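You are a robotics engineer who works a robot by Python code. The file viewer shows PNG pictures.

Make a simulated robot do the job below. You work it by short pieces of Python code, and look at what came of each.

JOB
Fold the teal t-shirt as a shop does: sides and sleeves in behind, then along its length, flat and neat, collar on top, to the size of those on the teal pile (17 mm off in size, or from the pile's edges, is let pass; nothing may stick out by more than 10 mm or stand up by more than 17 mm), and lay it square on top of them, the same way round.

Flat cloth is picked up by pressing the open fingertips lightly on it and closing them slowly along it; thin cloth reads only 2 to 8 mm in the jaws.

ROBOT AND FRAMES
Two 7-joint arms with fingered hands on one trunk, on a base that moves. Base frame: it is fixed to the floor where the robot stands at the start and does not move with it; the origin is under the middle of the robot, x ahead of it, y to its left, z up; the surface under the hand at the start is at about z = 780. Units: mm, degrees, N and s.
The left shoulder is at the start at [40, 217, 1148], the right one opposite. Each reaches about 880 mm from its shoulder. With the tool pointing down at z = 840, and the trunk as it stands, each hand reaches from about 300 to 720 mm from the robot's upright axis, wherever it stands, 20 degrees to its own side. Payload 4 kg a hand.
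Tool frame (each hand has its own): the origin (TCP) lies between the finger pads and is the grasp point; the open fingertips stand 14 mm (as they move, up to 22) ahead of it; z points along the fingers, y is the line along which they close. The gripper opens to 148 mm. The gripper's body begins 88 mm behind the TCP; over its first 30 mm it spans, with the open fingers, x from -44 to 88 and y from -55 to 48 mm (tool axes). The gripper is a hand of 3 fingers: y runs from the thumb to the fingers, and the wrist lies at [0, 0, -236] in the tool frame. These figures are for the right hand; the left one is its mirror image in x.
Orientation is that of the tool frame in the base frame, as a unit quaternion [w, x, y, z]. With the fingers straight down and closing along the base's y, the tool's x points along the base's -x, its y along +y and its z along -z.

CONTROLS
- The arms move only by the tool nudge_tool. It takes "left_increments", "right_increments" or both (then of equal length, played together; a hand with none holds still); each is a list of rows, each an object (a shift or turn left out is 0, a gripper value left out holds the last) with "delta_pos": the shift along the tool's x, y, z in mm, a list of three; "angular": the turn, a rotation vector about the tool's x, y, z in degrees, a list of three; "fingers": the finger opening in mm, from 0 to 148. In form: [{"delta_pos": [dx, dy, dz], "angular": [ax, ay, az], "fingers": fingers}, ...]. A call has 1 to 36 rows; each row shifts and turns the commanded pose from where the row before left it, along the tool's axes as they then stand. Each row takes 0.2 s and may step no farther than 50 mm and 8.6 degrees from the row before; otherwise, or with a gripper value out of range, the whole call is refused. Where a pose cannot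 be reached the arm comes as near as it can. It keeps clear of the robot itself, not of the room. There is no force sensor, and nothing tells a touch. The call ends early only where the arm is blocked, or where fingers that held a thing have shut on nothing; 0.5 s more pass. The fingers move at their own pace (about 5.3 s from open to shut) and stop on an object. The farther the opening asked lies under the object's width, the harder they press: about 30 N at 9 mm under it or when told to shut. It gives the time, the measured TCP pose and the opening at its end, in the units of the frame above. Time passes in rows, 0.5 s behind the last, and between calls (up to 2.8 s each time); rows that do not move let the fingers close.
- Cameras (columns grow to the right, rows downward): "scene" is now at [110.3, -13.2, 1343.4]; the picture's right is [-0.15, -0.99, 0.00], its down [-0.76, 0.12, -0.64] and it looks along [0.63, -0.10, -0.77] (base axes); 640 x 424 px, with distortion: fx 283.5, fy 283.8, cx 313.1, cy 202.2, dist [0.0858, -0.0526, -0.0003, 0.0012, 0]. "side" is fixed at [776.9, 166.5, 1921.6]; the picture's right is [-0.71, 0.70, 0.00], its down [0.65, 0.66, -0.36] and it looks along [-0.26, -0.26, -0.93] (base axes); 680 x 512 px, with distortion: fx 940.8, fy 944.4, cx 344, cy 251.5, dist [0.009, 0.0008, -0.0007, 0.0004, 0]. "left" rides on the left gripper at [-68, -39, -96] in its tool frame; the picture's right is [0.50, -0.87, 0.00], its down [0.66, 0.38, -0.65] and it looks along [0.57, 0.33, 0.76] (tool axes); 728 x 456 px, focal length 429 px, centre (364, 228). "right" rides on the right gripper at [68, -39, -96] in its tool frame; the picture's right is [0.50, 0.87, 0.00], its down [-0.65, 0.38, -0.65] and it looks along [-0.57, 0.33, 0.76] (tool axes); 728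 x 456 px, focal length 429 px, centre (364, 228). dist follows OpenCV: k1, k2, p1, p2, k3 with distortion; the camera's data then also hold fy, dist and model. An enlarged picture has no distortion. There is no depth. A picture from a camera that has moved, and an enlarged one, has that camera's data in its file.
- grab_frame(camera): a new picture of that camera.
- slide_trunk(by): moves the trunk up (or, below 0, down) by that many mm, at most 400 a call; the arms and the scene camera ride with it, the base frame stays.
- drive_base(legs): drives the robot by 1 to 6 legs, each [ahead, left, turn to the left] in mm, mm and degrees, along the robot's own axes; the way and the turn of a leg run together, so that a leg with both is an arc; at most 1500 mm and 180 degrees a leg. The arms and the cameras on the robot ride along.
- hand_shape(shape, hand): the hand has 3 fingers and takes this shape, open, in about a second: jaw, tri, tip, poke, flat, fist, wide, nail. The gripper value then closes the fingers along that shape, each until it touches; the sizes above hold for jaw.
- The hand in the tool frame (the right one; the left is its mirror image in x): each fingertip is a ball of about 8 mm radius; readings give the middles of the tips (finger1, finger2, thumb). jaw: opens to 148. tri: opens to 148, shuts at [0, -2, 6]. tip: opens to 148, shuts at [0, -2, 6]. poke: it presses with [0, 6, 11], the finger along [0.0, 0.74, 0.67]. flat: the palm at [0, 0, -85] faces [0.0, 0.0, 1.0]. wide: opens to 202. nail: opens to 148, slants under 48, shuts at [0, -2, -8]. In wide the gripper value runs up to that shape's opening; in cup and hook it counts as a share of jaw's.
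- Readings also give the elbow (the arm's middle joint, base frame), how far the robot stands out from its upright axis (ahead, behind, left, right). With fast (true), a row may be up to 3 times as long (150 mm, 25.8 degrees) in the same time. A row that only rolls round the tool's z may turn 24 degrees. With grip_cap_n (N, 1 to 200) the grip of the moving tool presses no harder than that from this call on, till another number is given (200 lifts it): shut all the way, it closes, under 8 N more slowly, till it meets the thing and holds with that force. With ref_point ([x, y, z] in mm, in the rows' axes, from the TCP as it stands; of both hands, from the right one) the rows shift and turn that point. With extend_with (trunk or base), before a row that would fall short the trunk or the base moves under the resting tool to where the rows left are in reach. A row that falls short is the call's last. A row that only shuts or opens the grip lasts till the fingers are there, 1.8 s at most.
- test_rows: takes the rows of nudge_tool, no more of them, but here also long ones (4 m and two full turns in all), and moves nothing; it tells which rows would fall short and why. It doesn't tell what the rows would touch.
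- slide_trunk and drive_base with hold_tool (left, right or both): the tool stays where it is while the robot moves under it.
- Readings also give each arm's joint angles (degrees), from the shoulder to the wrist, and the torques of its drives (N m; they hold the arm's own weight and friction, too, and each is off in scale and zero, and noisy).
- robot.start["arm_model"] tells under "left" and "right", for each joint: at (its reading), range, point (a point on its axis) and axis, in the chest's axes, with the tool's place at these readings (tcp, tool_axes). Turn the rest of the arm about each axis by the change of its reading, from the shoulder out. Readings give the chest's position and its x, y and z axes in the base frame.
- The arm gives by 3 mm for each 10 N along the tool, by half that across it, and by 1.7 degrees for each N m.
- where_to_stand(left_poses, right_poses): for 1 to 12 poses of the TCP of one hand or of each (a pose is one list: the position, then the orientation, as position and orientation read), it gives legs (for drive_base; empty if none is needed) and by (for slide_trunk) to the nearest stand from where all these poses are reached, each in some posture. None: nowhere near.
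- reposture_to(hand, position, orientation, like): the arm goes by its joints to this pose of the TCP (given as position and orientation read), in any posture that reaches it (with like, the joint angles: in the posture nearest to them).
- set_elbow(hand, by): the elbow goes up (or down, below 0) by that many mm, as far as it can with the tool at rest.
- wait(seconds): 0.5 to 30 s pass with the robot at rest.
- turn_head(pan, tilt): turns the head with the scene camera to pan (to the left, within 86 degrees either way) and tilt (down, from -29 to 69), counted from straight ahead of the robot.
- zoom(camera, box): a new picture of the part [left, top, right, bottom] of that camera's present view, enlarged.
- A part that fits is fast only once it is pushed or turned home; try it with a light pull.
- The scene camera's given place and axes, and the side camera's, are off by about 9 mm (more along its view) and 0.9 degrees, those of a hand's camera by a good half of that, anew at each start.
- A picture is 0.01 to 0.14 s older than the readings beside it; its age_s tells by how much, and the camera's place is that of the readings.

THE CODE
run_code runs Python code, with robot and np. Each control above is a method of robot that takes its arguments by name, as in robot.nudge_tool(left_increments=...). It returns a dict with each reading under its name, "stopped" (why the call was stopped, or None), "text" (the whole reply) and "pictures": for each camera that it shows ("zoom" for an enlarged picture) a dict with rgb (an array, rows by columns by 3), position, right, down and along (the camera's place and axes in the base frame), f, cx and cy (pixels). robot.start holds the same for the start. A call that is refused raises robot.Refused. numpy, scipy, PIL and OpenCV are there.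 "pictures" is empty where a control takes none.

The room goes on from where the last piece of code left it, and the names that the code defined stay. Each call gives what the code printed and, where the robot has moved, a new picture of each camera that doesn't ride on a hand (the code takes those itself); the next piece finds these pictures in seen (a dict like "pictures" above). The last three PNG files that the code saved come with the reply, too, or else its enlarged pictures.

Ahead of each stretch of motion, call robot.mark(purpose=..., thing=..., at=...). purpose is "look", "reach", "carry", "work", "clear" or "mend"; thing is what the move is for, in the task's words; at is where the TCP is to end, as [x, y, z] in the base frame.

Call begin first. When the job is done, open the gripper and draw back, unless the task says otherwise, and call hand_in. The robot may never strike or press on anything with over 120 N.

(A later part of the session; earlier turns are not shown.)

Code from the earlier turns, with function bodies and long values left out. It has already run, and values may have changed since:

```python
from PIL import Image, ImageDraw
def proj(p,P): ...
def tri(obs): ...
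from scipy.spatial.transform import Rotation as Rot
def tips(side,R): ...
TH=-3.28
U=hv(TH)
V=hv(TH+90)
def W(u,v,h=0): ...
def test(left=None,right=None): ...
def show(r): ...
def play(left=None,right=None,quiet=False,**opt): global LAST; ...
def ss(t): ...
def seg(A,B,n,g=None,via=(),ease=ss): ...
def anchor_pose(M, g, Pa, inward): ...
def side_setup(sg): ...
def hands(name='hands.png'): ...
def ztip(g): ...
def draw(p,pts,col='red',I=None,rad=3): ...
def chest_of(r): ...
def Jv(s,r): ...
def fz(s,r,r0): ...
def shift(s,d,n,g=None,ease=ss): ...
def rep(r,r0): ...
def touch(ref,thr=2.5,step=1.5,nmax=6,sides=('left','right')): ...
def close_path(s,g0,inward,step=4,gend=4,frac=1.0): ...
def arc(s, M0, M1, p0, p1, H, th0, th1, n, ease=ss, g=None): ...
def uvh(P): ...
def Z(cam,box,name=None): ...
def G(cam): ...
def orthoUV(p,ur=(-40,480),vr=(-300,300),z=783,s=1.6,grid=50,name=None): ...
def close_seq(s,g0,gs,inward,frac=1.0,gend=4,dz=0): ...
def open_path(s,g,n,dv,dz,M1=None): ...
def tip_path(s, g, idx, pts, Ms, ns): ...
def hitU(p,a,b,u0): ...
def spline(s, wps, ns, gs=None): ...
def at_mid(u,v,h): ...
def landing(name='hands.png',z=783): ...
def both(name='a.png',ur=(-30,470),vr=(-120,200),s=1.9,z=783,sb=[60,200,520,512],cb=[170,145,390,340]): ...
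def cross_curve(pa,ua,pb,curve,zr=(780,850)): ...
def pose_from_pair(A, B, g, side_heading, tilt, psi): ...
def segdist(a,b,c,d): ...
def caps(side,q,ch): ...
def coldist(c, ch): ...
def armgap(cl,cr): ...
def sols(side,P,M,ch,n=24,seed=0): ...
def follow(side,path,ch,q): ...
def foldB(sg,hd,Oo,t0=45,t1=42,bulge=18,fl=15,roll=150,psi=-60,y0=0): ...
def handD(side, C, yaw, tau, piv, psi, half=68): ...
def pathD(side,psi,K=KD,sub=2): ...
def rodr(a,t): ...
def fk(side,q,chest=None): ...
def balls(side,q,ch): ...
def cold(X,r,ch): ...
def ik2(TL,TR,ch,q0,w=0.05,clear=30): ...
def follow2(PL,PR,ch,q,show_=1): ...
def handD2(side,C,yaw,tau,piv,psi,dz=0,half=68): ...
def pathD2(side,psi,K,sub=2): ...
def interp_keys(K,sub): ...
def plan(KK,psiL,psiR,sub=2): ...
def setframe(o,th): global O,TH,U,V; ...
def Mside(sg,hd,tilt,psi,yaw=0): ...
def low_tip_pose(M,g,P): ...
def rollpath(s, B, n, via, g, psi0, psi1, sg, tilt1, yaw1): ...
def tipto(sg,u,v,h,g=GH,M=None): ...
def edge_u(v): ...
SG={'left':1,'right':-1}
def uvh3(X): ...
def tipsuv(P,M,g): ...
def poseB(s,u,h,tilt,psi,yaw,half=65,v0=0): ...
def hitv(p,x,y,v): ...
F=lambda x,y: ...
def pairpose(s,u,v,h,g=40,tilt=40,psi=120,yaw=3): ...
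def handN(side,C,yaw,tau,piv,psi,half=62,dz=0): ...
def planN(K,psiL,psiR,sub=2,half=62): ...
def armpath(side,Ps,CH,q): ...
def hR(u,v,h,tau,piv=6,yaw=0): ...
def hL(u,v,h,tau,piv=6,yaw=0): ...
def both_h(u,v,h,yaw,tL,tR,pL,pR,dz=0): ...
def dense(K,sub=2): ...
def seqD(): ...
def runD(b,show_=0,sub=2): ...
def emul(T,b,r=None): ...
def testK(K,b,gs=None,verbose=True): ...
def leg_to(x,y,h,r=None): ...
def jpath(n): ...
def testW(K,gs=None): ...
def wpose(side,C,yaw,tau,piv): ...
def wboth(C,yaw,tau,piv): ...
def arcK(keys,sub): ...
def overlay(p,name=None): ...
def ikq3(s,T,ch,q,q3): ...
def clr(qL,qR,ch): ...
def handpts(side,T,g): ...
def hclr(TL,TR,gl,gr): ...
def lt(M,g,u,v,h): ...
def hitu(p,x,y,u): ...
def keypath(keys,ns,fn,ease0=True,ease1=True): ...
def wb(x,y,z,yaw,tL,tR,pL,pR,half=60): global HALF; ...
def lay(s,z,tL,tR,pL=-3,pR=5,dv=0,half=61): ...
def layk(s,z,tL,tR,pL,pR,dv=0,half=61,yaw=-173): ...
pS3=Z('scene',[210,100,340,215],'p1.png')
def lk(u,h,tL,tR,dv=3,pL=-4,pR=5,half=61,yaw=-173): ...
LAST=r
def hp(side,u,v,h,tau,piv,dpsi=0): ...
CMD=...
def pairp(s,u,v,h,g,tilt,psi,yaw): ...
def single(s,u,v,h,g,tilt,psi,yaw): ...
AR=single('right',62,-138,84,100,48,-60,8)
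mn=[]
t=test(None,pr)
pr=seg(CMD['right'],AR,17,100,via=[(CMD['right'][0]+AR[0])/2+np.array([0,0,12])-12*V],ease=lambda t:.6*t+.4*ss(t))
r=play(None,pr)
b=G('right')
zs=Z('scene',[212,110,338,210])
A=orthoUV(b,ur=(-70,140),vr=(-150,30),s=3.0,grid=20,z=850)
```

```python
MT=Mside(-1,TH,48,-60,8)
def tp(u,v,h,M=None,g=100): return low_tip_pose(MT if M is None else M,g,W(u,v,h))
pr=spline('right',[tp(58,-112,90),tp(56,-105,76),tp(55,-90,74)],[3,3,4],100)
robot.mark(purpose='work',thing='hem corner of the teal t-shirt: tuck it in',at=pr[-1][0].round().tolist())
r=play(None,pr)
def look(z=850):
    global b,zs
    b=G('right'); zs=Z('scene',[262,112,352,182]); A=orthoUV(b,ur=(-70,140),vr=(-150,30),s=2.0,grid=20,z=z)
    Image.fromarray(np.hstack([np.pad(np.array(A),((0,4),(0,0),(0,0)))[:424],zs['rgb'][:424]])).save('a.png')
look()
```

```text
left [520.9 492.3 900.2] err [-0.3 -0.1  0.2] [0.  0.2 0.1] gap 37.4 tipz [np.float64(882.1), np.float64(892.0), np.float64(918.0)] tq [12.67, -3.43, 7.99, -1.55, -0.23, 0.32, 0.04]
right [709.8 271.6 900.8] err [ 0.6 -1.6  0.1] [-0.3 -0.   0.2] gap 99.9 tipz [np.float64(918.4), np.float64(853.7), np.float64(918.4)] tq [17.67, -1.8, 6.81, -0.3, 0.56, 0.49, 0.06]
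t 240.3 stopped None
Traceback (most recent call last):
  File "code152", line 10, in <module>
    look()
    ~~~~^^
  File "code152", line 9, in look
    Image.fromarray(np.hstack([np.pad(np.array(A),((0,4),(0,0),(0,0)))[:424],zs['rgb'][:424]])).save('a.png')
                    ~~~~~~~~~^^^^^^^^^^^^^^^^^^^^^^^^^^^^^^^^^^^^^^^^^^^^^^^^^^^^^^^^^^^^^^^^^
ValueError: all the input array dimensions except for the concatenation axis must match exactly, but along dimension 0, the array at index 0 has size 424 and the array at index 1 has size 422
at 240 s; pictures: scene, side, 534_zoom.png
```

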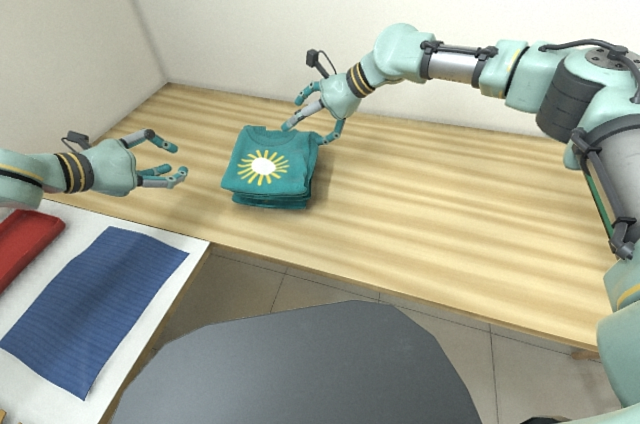

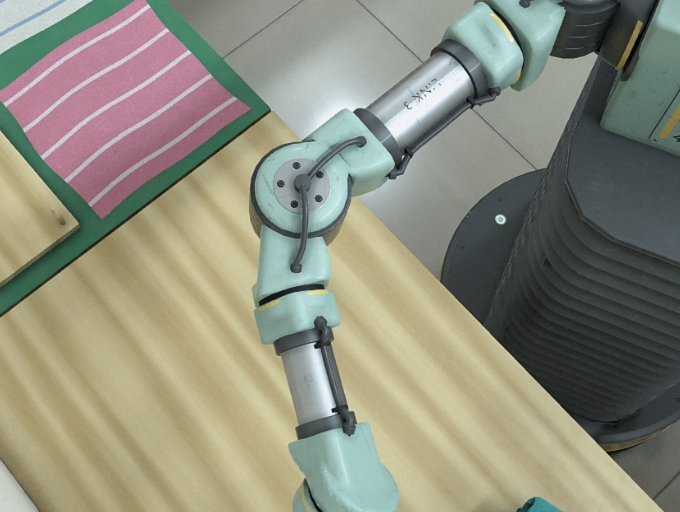

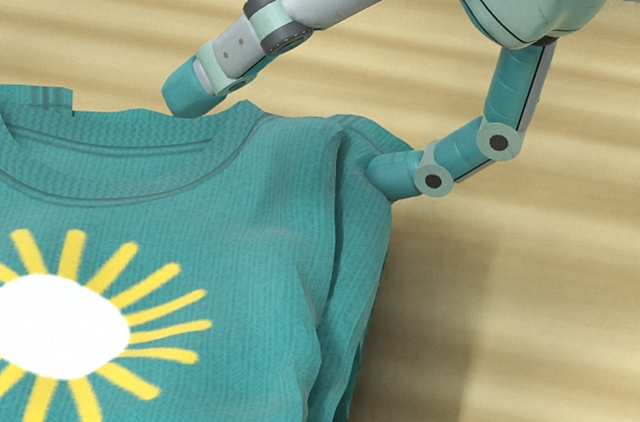

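```python
def look(z=850):
    global b,zs
    b=G('right'); zs=Z('scene',[262,112,352,182]); A=orthoUV(b,ur=(-70,140),vr=(-150,30),s=2.0,grid=20,z=z)
    Image.fromarray(np.hstack([np.array(A)[:420],zs['rgb'][:420]])).save('a.png')
look(); Z('right',[200,150,520,360],'z2.png');
```

```text
at 240 s; pictures: a.png, z2.png
```

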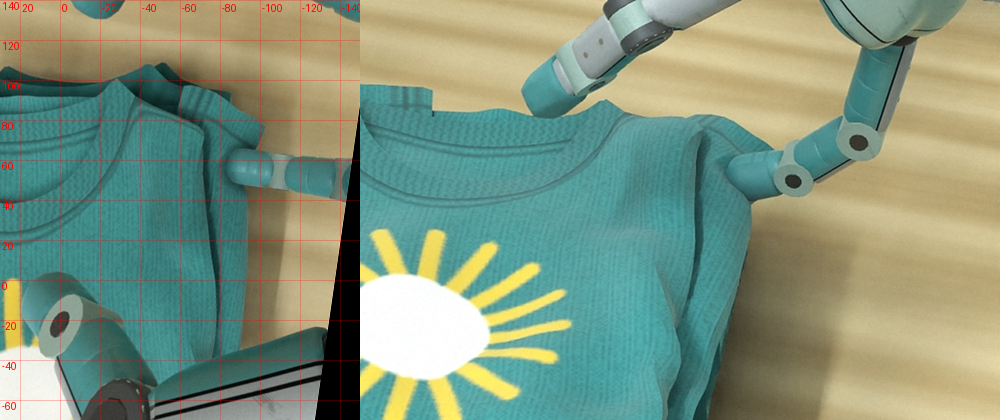

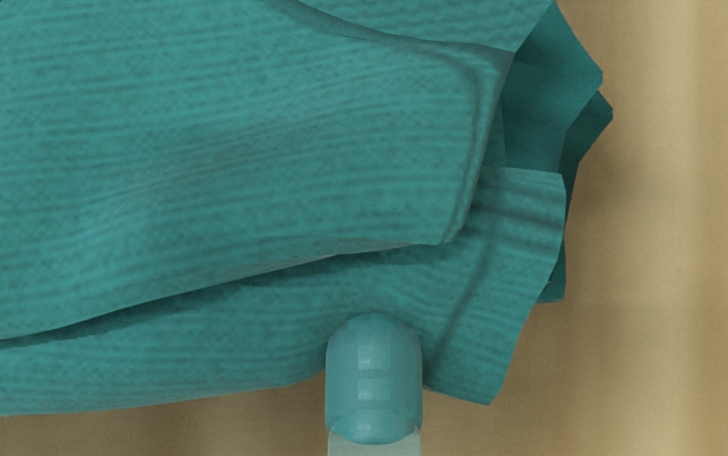

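```python
def ortho2(name='a.png',z=852):
    global zs
    zs=Z('scene',[212,110,338,210]); A=orthoUV(zs,ur=(-150,150),vr=(-130,130),s=2.0,grid=20,z=z); return np.array(A)
A1=ortho2(); 
A0=np.array(orthoUV(pS3,ur=(-150,150),vr=(-130,130),s=2.0,grid=20,z=833))
Image.fromarray(np.hstack([A1,A0])).save('a.png'); Image.fromarray(zs['rgb']).save('n1.png'); zl=Z('left',[270,0,570,370],'z1.png')
```

```text
at 240 s; pictures: a.png, n1.png, z1.png
```

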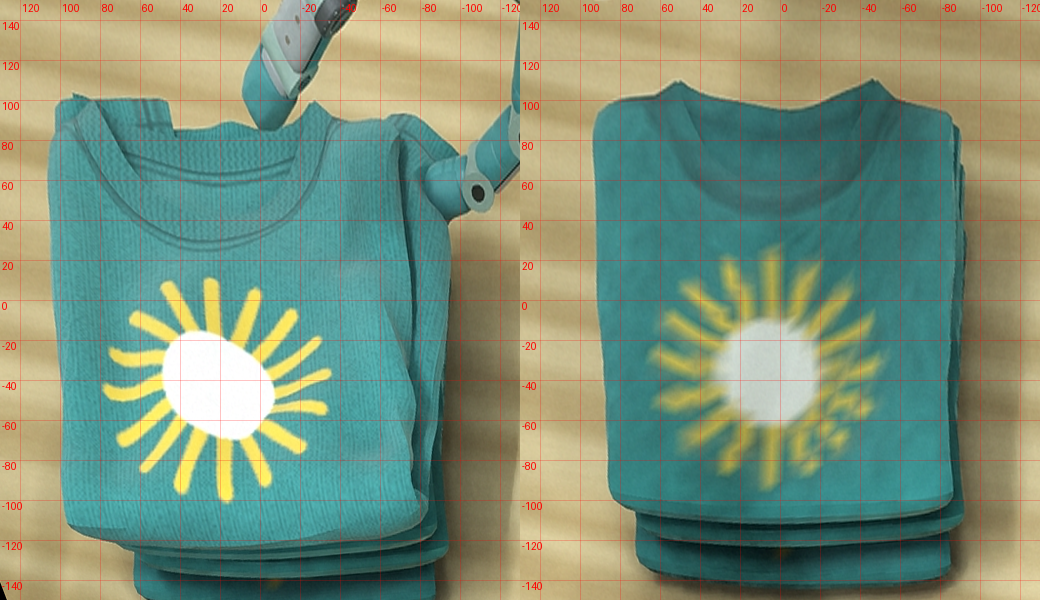

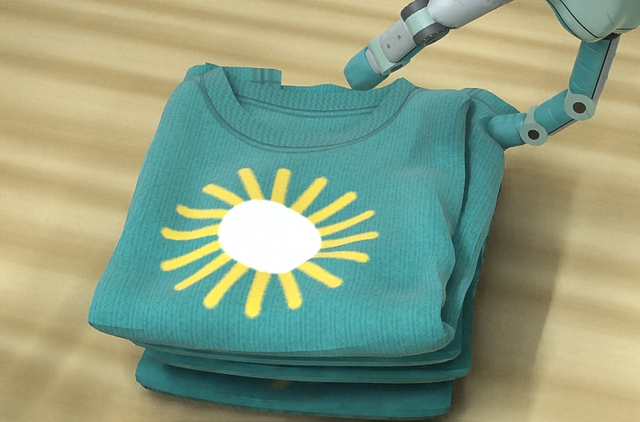

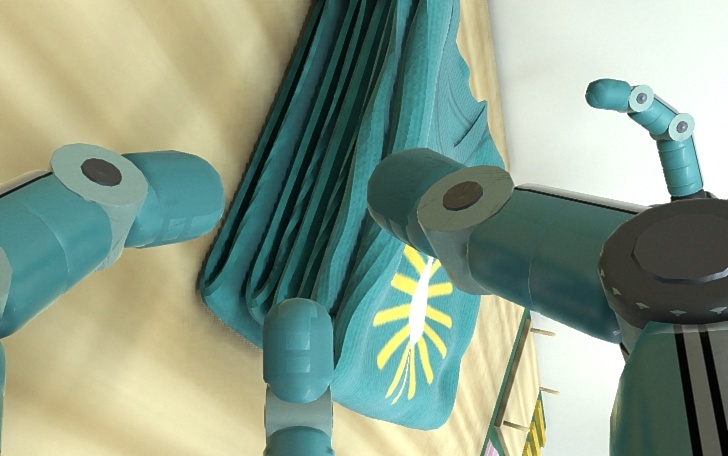

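```python
q0=np.r_[LAST['left_joint angles'],LAST['right_joint angles']]; ch=chest_of(LAST)
for psi,yaw,tilt in((60,50,42),(60,60,42),(180,50,42),(-60,50,42)):
    AL=single('left',62,130,76,90,tilt,psi,yaw); AE=single('left',62,90,72,90,tilt,psi,yaw)
    pl=seg(CMD['left'],AL,14,90); ang=np.degrees(Rot.from_matrix(AL[1]@CMD['left'][1].T).magnitude())
    Q,e=armpath('left',[p[:2] for p in pl]+[AE],[ch]*15,q0[:7])
    cam=AL[0]+AL[1]@np.array([-68,-39,-96.])
    print(psi,yaw,'rot %.0f e %.1f'%(ang,e),Q[-2].round(0),Q[-1].round(0),'cam',uvh3(cam),tipsuv(*AE,90),'clr %.0f'%hclr(AE,tp(60,-80,73),90,100))
```

```text
60 50 rot 41 e 0.3 [  89.   19.  -95.   47.  132.  -58. -141.] [  90.   17.  -97.   52.  128.  -54. -135.] cam [ 61.3 219.  160.5] [array([ 77.8,  16.9, 125.2]), array([62., 90., 72.]), array([136.8,  87.2, 125.2])] clr 29
60 60 rot 46 e 0.1 [  91.   21.  -98.   56.  119.  -50. -123.] [  91.   19. -100.   59.  114.  -48. -116.] cam [ 45.9 217.6 160.5] [array([ 90.2,  20.7, 125.2]), array([62., 90., 72.]), array([136.1, 100.2, 125.2])] clr 34
180 50 rot 157 e 0.0 [ 88.  19. -91.  47. 129. -59. -20.] [ 88.  17. -93.  52. 124. -56. -14.] cam [-25.7 114.8 160.7] [array([136.8,  87.2, 125.2]), array([ 77.8,  16.9, 125.2]), array([62., 90., 72.])] clr 29
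-60 50 rot 85 e 0.1 [ 102.   14. -134.   47.  -28.   45. -127.] [ 102.   11. -133.   52.  -30.   39. -119.] cam [ 85.  111.  239.3] [array([62., 90., 72.]), array([136.8,  87.2, 125.2]), array([ 77.8,  16.9, 125.2])] clr 29
at 240 s; pictures: none, as the robot has not moved
```

```python
MLf=Mside(1,TH,42,60,55)
def lp(u,v,h,M=None,g=90): return low_tip_pose(MLf if M is None else M,g,W(u,v,h))
AL=lp(62,130,76)
pl=seg(CMD['left'],AL,11,90,via=[(CMD['left'][0]+AL[0])/2+np.array([0,0,10])+20*V],ease=lambda t:.5*t+.5*ss(t))
mn=[]
for p in pl:
    X,R=handpts('left',p[:2],90); Y=np.array([uvh3(x) for x in X]); d=np.maximum(np.abs(Y-[-5,0,48])-[118,106,48],0); mn.append(round((np.linalg.norm(d,axis=1)-R).min()))
print(mn)
t=test(pl,None)
if 'every row' in t['text'] and min(mn)>3:
    robot.mark(purpose='reach',thing='left edge of the folded teal t-shirt',at=AL[0].round().tolist())
    r=play(pl,None); REF=r; print(r['left_joint angles'],r['left_elbow'])
    a=G('left'); Image.fromarray(a['rgb']).save('l.png')
```

```text
[20, 17, 18, 17, 16, 18, 21, 22, 23, 22, 14]
left_increments 11 max step 23.3 4.9
every row is in reach
left fingertips at the last pose, as now bent (base frame): [[706.0, 447.0, 873.0], [721.0, 414.0, 899.0], [742.0, 454.0, 899.0]]
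left [720.6 439.7 895.6] err [ 0.3 -1.1  0.1] [ 0.   0.  -0.1] gap 88.8 tipz [np.float64(856.6), np.float64(908.4), np.float64(909.3)] tq [20.48, 0.17, 7.2, 0.73, 0.03, 0.57, 0.07]
right [709.8 271.5 900.7] err [ 0.6 -1.7 -0. ] [-0.1 -0.   0.1] gap 101.4 tipz [np.float64(918.4), np.float64(853.3), np.float64(918.4)] tq [17.65, -0.57, 7.17, -0.51, 0.49, 0.39, -0.04]
t 245.1 stopped None
[81.1, 20.5, -70.9, 55.0, 106.8, -68.1, -122.9] [299.0, 531.0, 1044.0]
at 245 s; pictures: scene, side, l.png
```

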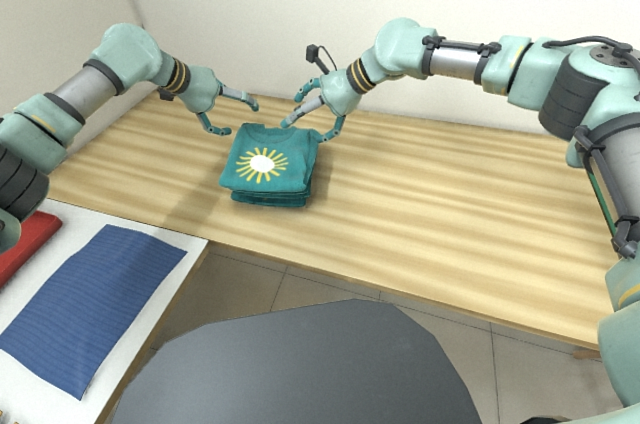

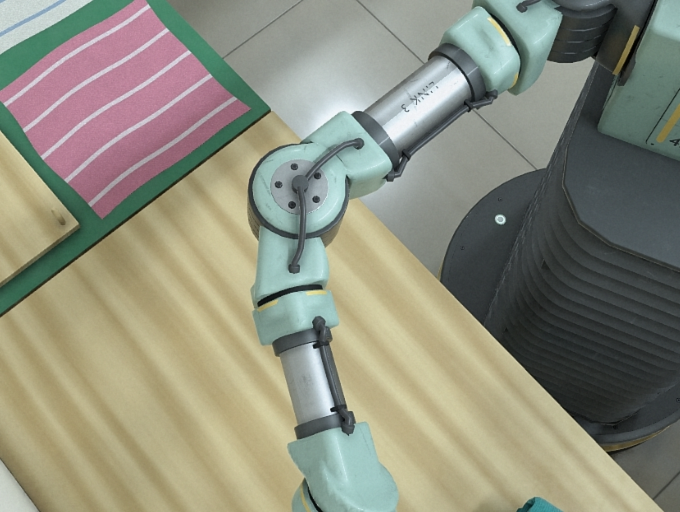

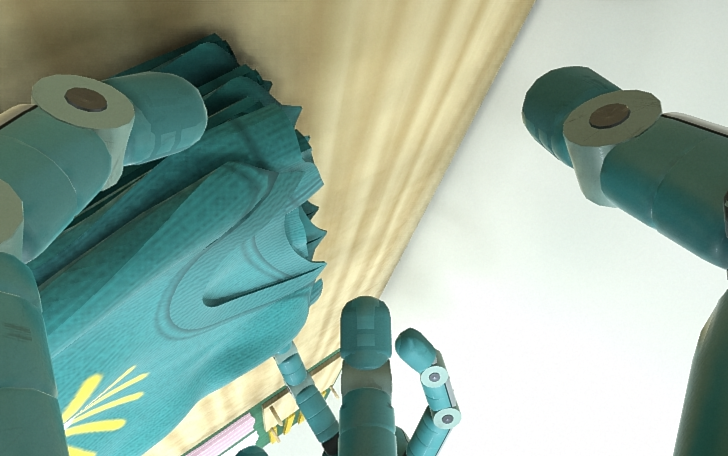

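```python
zs=Z('scene',[225,112,285,160],'n1.png'); zl=Z('left',[110,40,370,330],'z1.png'); z0=Z('scene',[212,110,338,210])
for nm,obs in dict(shL=[(z0,178,86),(a,228,163)],hemL=[(z0,190,69),(a,282,107)],hemL2=[(z0,190,69),(a,300,109)],tipL=[(z0,207,64),(a,322,183)],tipR=[(z0,411,78),(a,326,263)]).items():
    X,e=tri(obs); print(nm,uvh3(X),np.round(e,1))
print(uvh3(a['position']),[(uvh3(t),proj(a,t).round(0)) for t in tips('left',LAST)])
```

```text
shL [69.3 98.7 71.9] [0.5 0.5]
hemL [ 95.4 100.7  63.9] [0.5 0.5]
hemL2 [ 98.7 100.4  64.9] [2.5 2.5]
tipL [90.8 83.8 80.9] [7.4 7.4]
tipR [ 99.  -34.   68.8] [3.7 3.7]
[ 55.1 214.8 160.4] [(array([ 63.7, 127.8,  76.6]), array([187., 119.])), (array([ 85.2,  58.2, 128.4]), array([364., 310.])), (array([137.2, 131.4, 129.3]), array([544., 119.]))]
at 245 s; pictures: n1.png, z1.png
```

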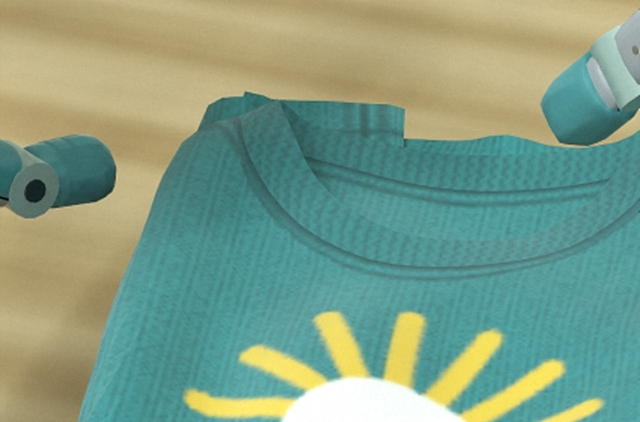

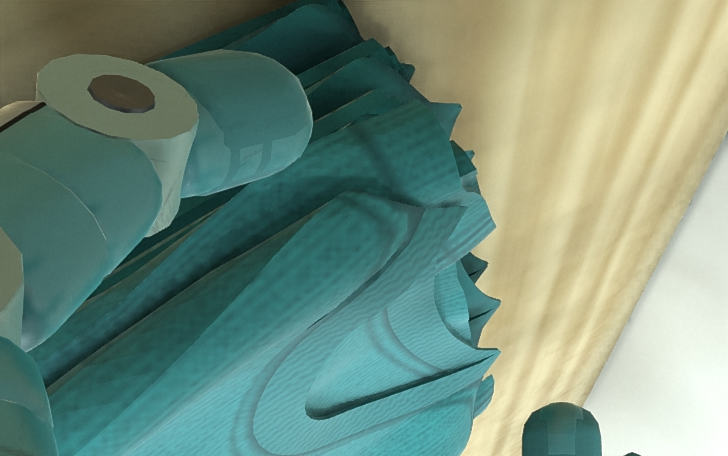

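```python
pl=spline('left',[lp(54,114,70),lp(54,103,70),lp(54,93,70)],[3,3,4],90)
pr=spline('right',[tp(55,-90,73),tp(57,-88,72),tp(60,-85,72)],[3,3,4],100)
robot.mark(purpose='work',thing='teal t-shirt: square its far end on the pile',at=pl[-1][0].round().tolist())
r=play(pl,pr)
def look2():
    global a,b,zs
    a=G('left'); b=G('right'); A1=ortho2(); B=np.array(orthoUV(b,ur=(-150,150),vr=(-130,130),s=2.0,grid=20,z=852))
    Image.fromarray(np.hstack([A1,B])).save('a.png'); Image.fromarray(zs['rgb']).save('n1.png'); Image.fromarray(a['rgb']).save('l.png')
look2()
```

```text
left [716.4 406.7 890.7] err [-0.4  3.6  1.2] [ 0.8  0.3 -0.2] gap 90.3 tipz [np.float64(850.5), np.float64(902.8), np.float64(904.6)] tq [18.56, -4.61, 6.65, 2.19, 1.2, 1.09, 0.4]
right [714.6 275.8 898.1] err [ 1.1 -2.9 -0.6] [-0.7  0.   0.1] gap 101.4 tipz [np.float64(915.5), np.float64(851.5), np.float64(915.6)] tq [18.73, -3.07, 7.89, 0.22, 0.93, 0.88, 0.02]
t 247.8 stopped None
at 248 s; pictures: scene, side, a.png, n1.png, l.png
```

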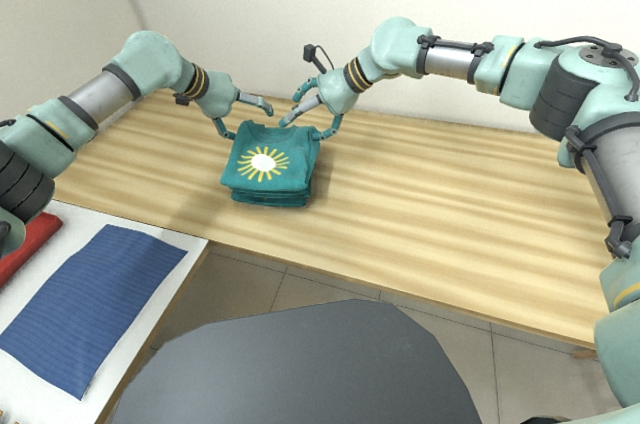

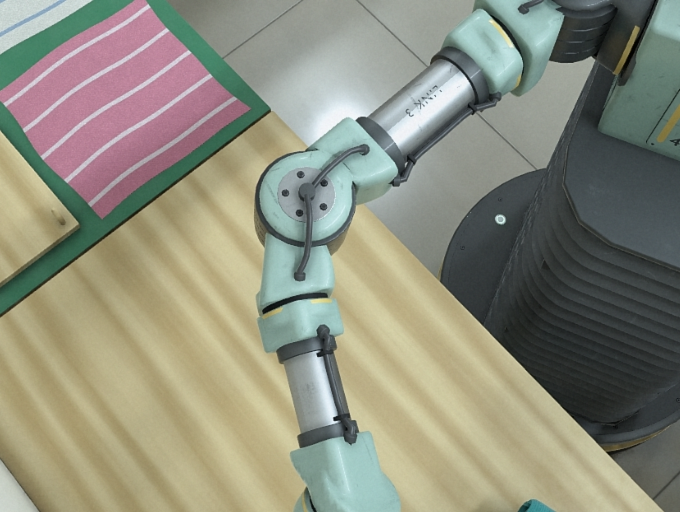

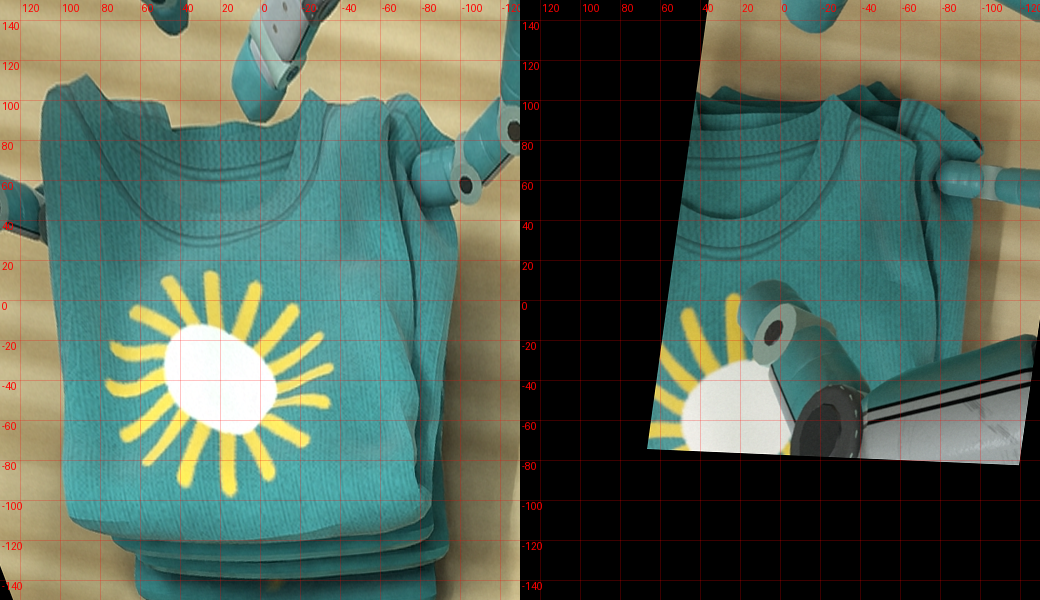

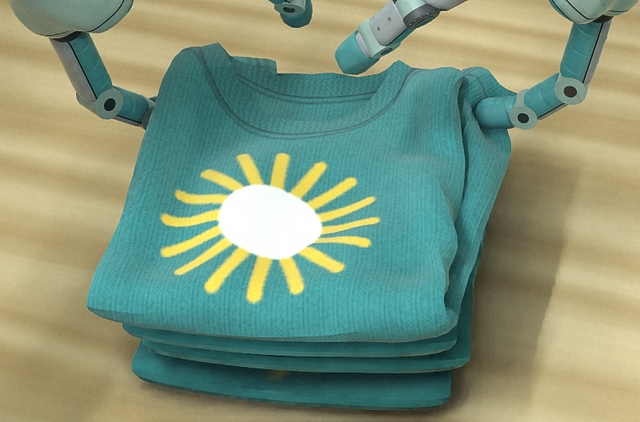

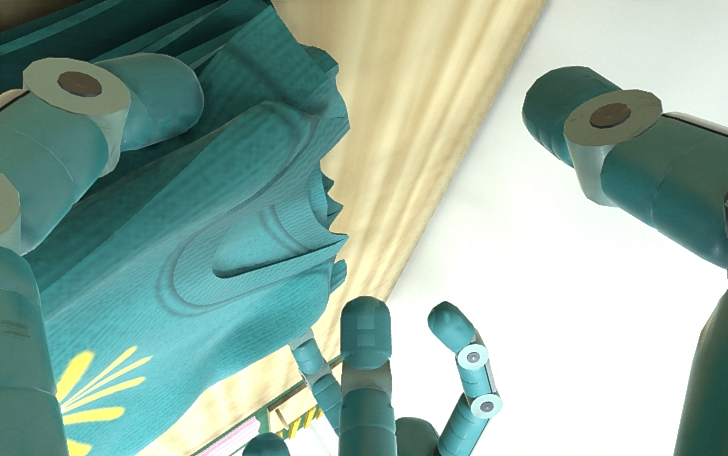

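```python
def force(s,r,r0):
    J=Jv(s,r); d=np.array(r[s+'_joint torques'])-np.array(r0[s+'_joint torques']); w=np.array([1,1,1,1,3,3,3.])
    F=-np.linalg.lstsq((J*w).T,d*w,rcond=None)[0]; return np.array([F@U,F@V,F[2]]).round(1)
print(force('left',LAST,REF),force('right',LAST,REF),LAST['chest position'],REF['chest position'])
zs=Z('scene',[212,110,338,220])
out=[]
for z in(795,):
    out=[np.array(orthoUV(p,ur=(-135,-45),vr=(-125,125),s=3.6,grid=10,z=z)) for p in(pS3,zs)]
Image.fromarray(np.vstack(out)).save('a.png')
sd=Z('side',[480,460,600,512],'sd.png'); zl=Z('left',[0,0,380,240],'z1.png')
```

```text
[-1.3  6.7  2.6] [ 0.  -4.  -0.8] [63.2, 91.4, 1088.6] [63.6, 91.2, 1088.6]
at 249 s; pictures: a.png, sd.png, z1.png
```

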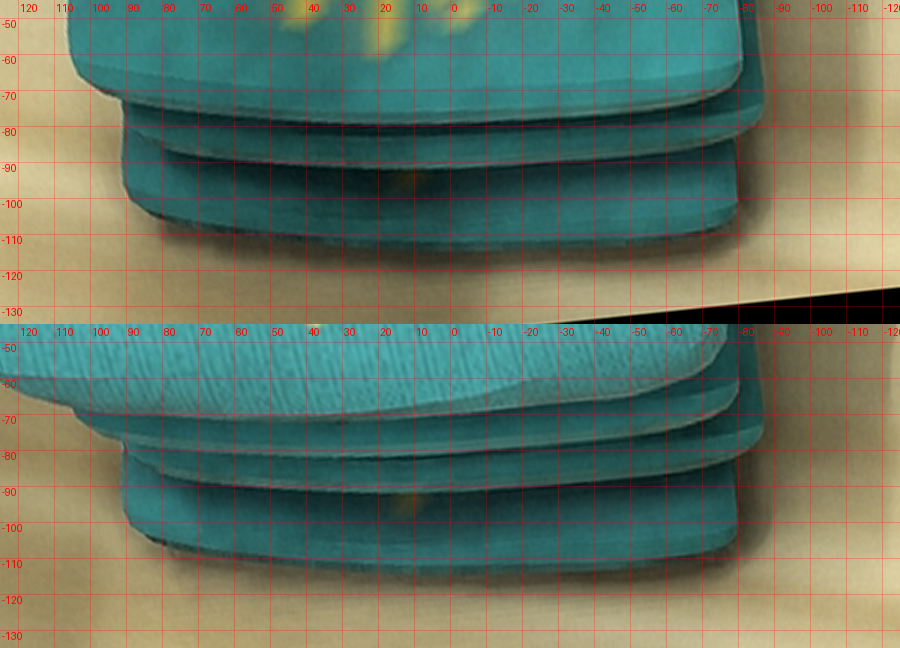

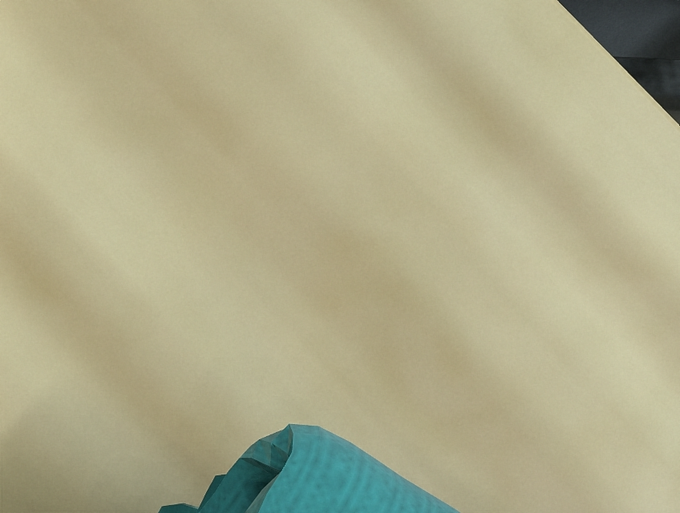

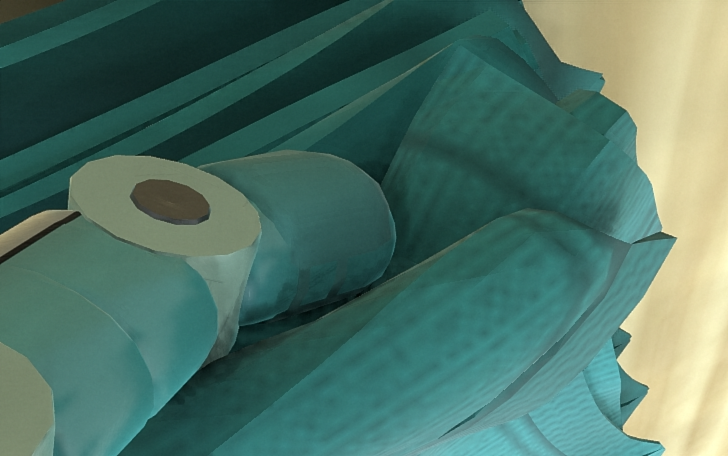

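```python
z3=Z('scene',[285,112,345,172],'z3.png'); zr2=Z('right',[220,170,500,350],'z2.png')
for s in SG: print([uvh3(t) for t in tips(s,LAST)])
```

```text
[array([ 55.7, 101.2,  70.5]), array([ 76.9,  25.8, 122.8]), array([129.2,  98.9, 124.6])]
[array([118.6, -37.4, 135.5]), array([ 59.9, -88.9,  71.5]), array([ 19.3, -22.5, 135.6])]
at 249 s; pictures: z3.png, z2.png
```

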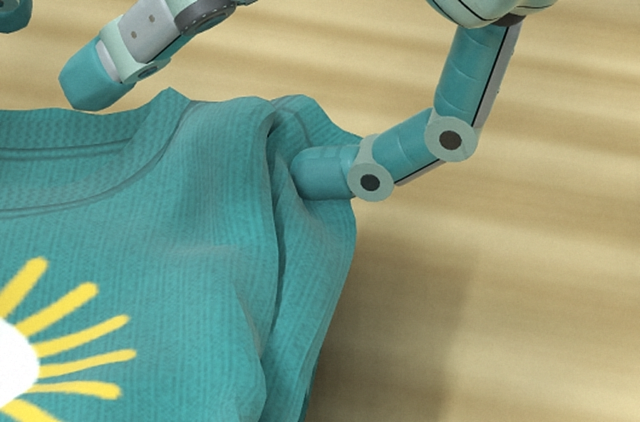

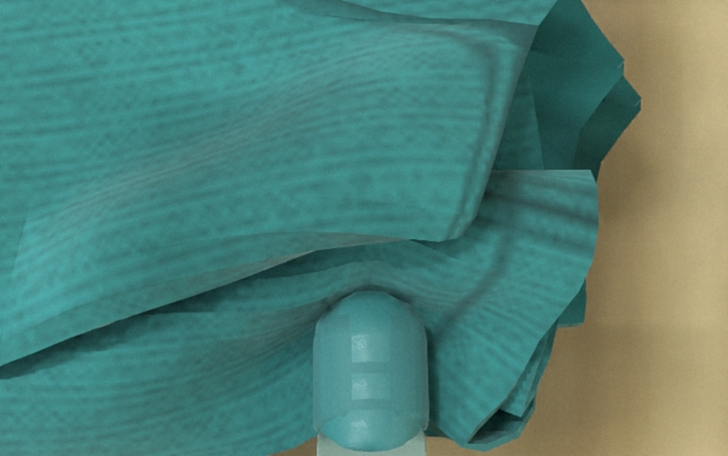

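```python
pl=spline('left',[lp(54,108,71),lp(54,128,76)],[2,3],90)
pr=spline('right',[tp(60,-90,84),tp(58,-102,98)],[2,3],100)
robot.mark(purpose='clear',thing='far end of the folded teal t-shirt',at=pr[-1][0].round().tolist())
r=play(pl,pr); REF=r
look2()
```

```text
left [712.3 437.  895.5] err [-0.3 -0.8  0. ] [ 0.   0.  -0.1] gap 89.5 tipz [np.float64(855.9), np.float64(908.3), np.float64(909.2)] tq [20.49, 0.51, 7.02, 0.57, -0.02, 0.56, 0.14]
right [713.8 261.1 923.9] err [ 0.2 -0.5 -0.8] [-0.1  0.1  0.2] gap 101.0 tipz [np.float64(941.5), np.float64(876.6), np.float64(941.7)] tq [17.62, -1.12, 6.93, -0.39, 0.38, 0.52, 0.02]
t 250.7 stopped None
at 251 s; pictures: scene, side, a.png, n1.png, l.png
```

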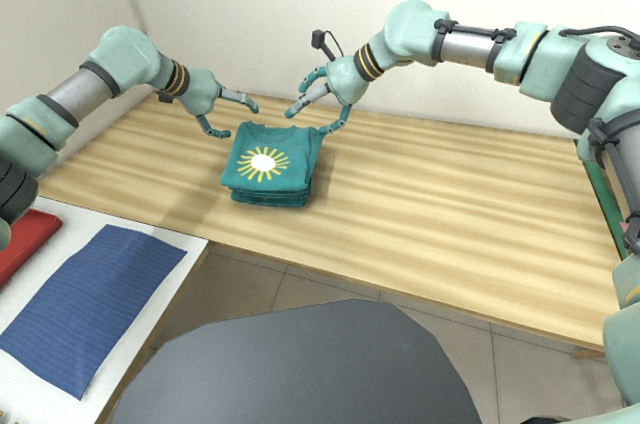

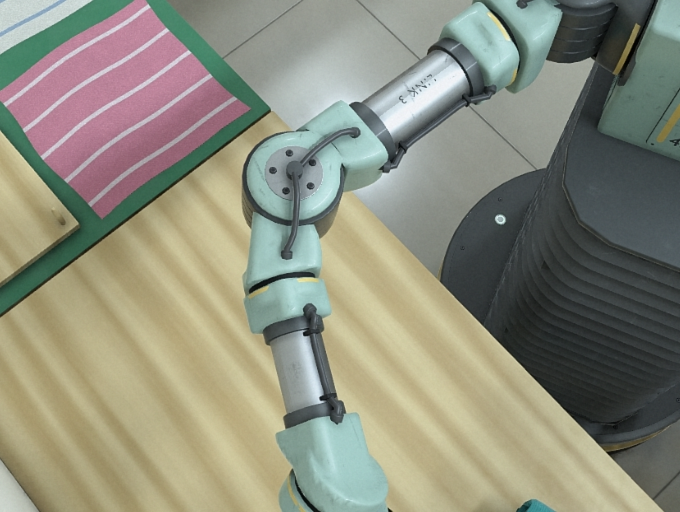

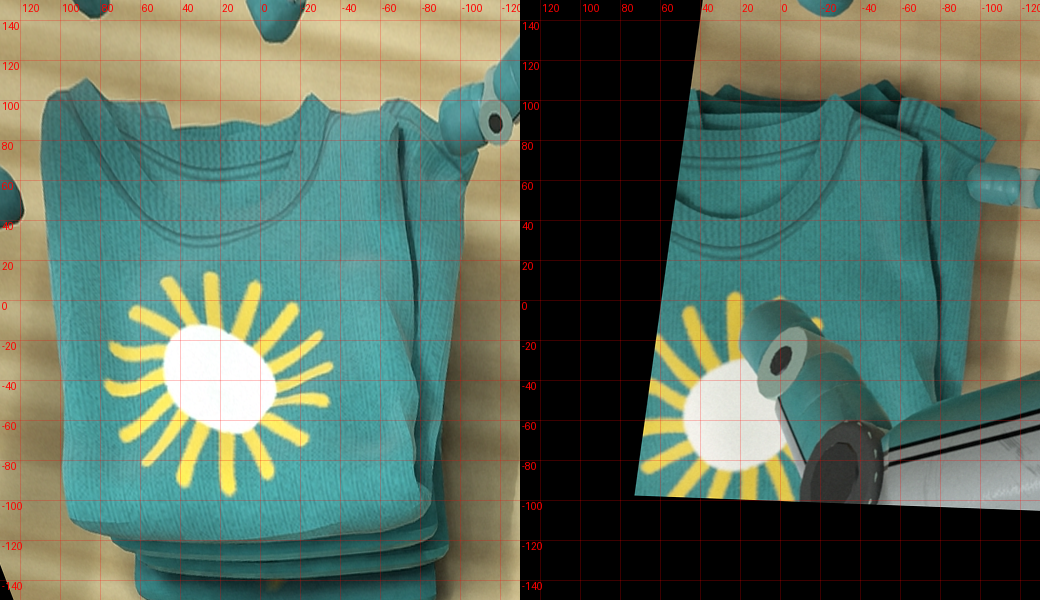

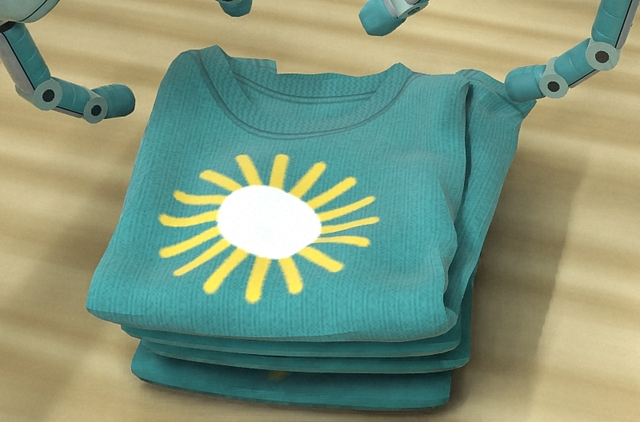

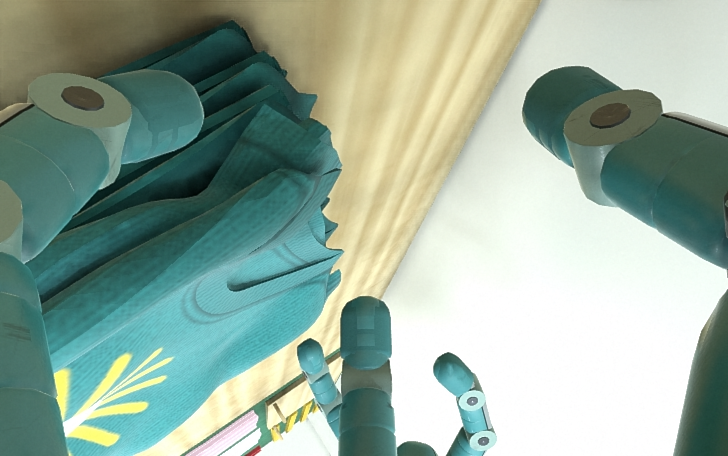

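```python
MT=Mside(-1,TH,43,-60,6)
pr=spline('right',[tp(50,-88,92),tp(48,-86,78),tp(48,-76,77),tp(48,-68,78)],[2,3,2,2],100)
robot.mark(purpose='reach',thing='top half of the teal t-shirt, right edge',at=pr[-1][0].round().tolist())
r=play(None,pr); print(force('right',r,REF),[uvh3(t) for t in tips('right',r)])
z3=Z('scene',[275,108,345,172],'z3.png'); zr2=Z('right',[220,170,500,350],'z2.png')
```

```text
left [711.7 437.7 895.4] err [-0.9 -0.1 -0.1] [-0.1  0.1 -0.1] gap 89.5 tipz [np.float64(855.8), np.float64(908.3), np.float64(909.0)] tq [20.52, 0.03, 7.11, 0.42, 0.1, 0.48, 0.09]
right [697.9 297.9 900.8] err [-0.4 -0.2 -0.7] [-0.1 -0.   0.1] gap 99.9 tipz [np.float64(916.4), np.float64(856.7), np.float64(916.3)] tq [18.32, -1.03, 7.34, -0.99, 0.52, 0.35, -0.03]
t 252.9 stopped None
[ 0.8  1.2 -1.4] [array([104.3, -10.4, 136.4]), array([ 47.7, -68. ,  76.7]), array([  4.5,   1.1, 136.3])]
at 253 s; pictures: scene, side, z3.png, z2.png
```

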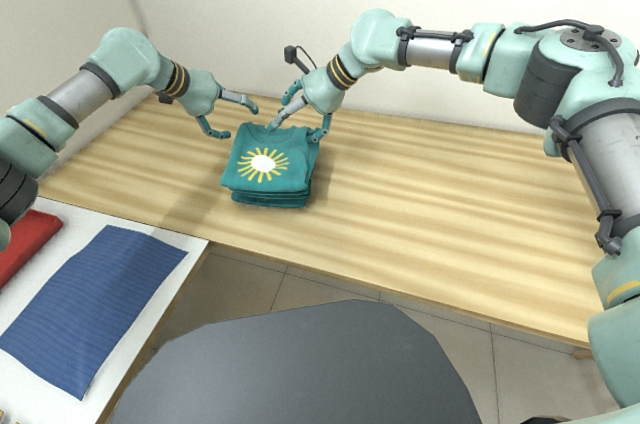

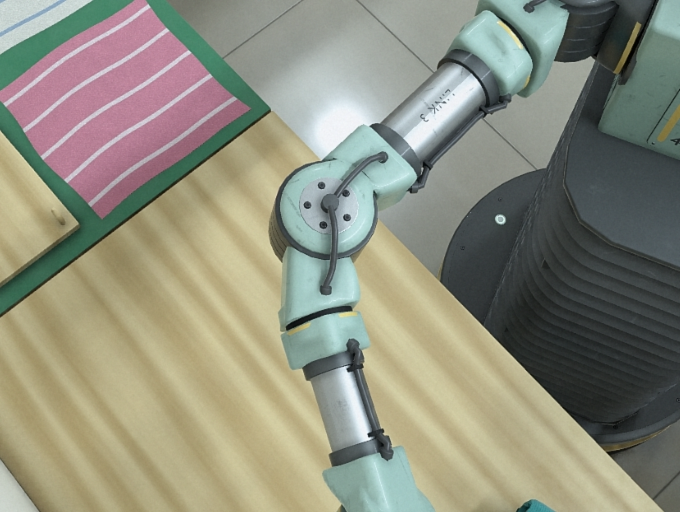

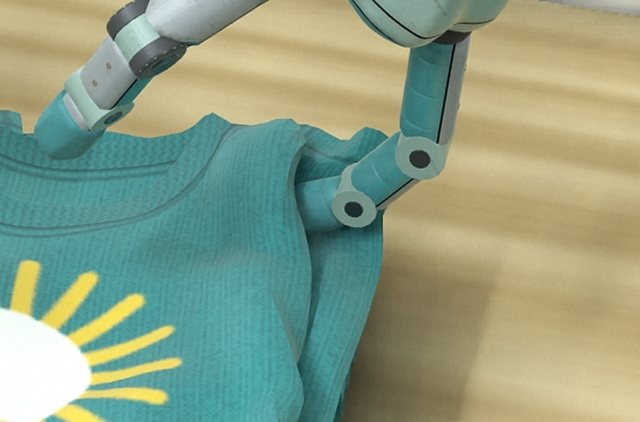

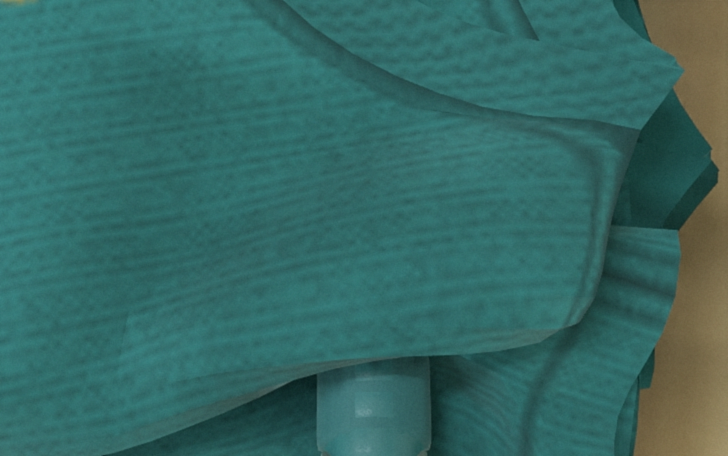

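```python
pr=seg(CMD['right'],tp(48,-47,77.5),5,100)
r=play(None,pr); print(force('right',r,REF),[uvh3(t) for t in tips('right',r)])
z3=Z('scene',[275,108,345,172],'z3.png'); b=G('right'); orthoUV(b,ur=(-50,130),vr=(-130,60),s=3,grid=10,z=860).save('a.png')
```

```text
left [711.7 437.7 895.4] err [-0.9 -0.1 -0.1] [-0.1  0.1 -0.1] gap 89.5 tipz [np.float64(855.8), np.float64(908.3), np.float64(909.0)] tq [20.63, 0.08, 7.38, 0.24, 0.1, 0.49, 0.09]
right [695.4 318.4 900.2] err [-0.3 -0.5 -0.8] [-0.2  0.1  0.1] gap 99.9 tipz [np.float64(915.7), np.float64(855.9), np.float64(915.8)] tq [19.26, -1.12, 7.25, -1.06, 0.53, 0.34, -0.02]
t 254.4 stopped None
[ 1.1  1.8 -2.4] [array([104.3,  10.3, 135.7]), array([ 46.9, -48.4,  75.9]), array([  4.5,  21.8, 135.8])]
at 255 s; pictures: scene, side, z3.png, a.png
```

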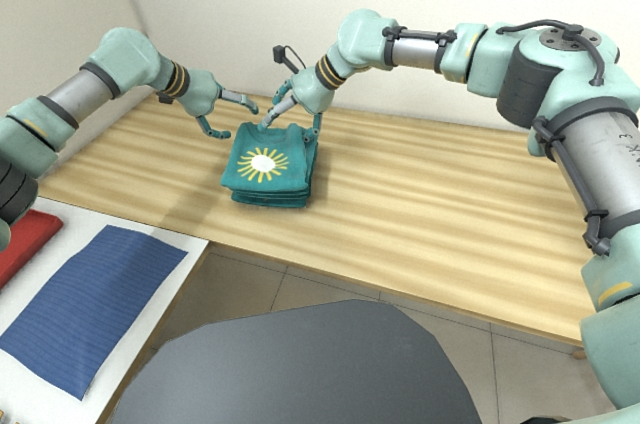

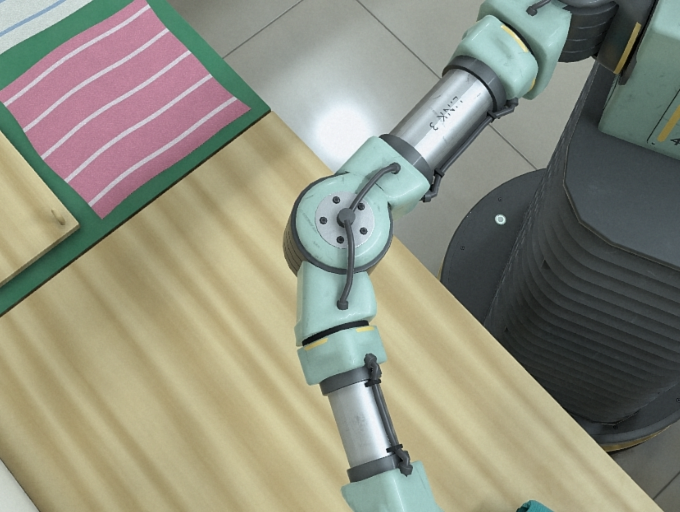

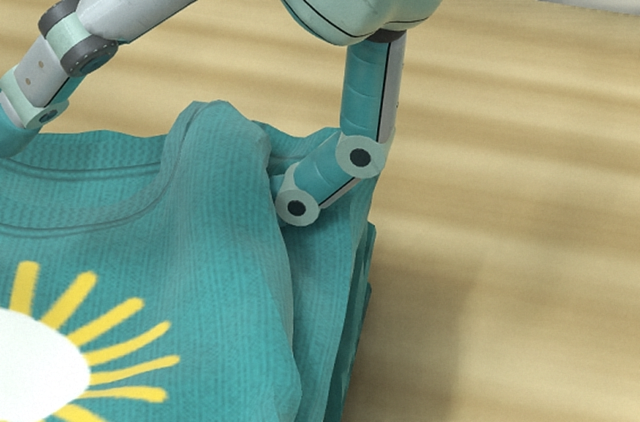

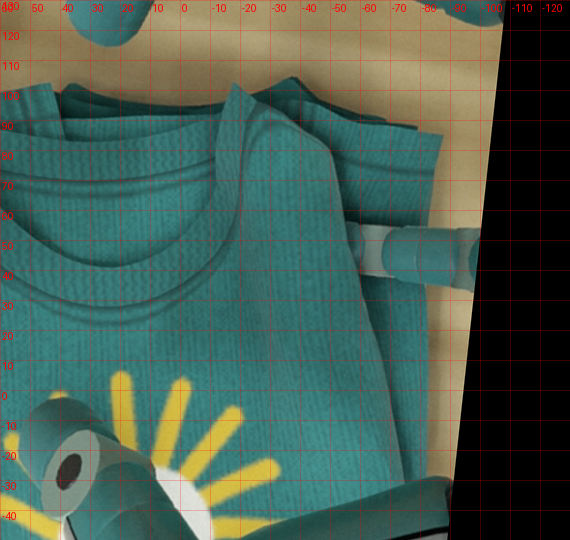

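```python
gs=[94,88,82,76,70,64,58,52,46,40,34,28,22,16,10,4,0,0]
pr=[]
for i,g in enumerate(gs):
    f=ss(min(1,(i+1)/6)); pr.append((*tp(48,-47+2*f,77.5+21*f,g=max(g,12)),float(g)))
r=play(None,pr,grip_cap_n=8); print(uvh3(CMD['right'][0]))
z3=Z('scene',[245,100,345,175],'z3.png'); b=G('right'); Image.fromarray(b['rgb']).save('r.png')
```

```text
left [711.7 437.7 895.4] err [-0.9 -0.1 -0.1] [-0.1  0.1 -0.1] gap 89.5 tipz [np.float64(855.8), np.float64(908.3), np.float64(909.0)] tq [20.53, -0.18, 6.95, 0.19, 0.1, 0.5, 0.07]
right [695.4 288.8 891.2] err [-0.6  0.1 -0.8] [-0.1  0.1  0.1] gap 11.5 tipz [np.float64(891.3), np.float64(880.7), np.float64(892.4)] tq [18.87, -0.08, 7.14, -0.57, 0.39, 0.48, 0.03]
t 259.0 stopped None
[ 48.7 -38.5 112. ]
at 259 s; pictures: scene, side, z3.png, r.png
```

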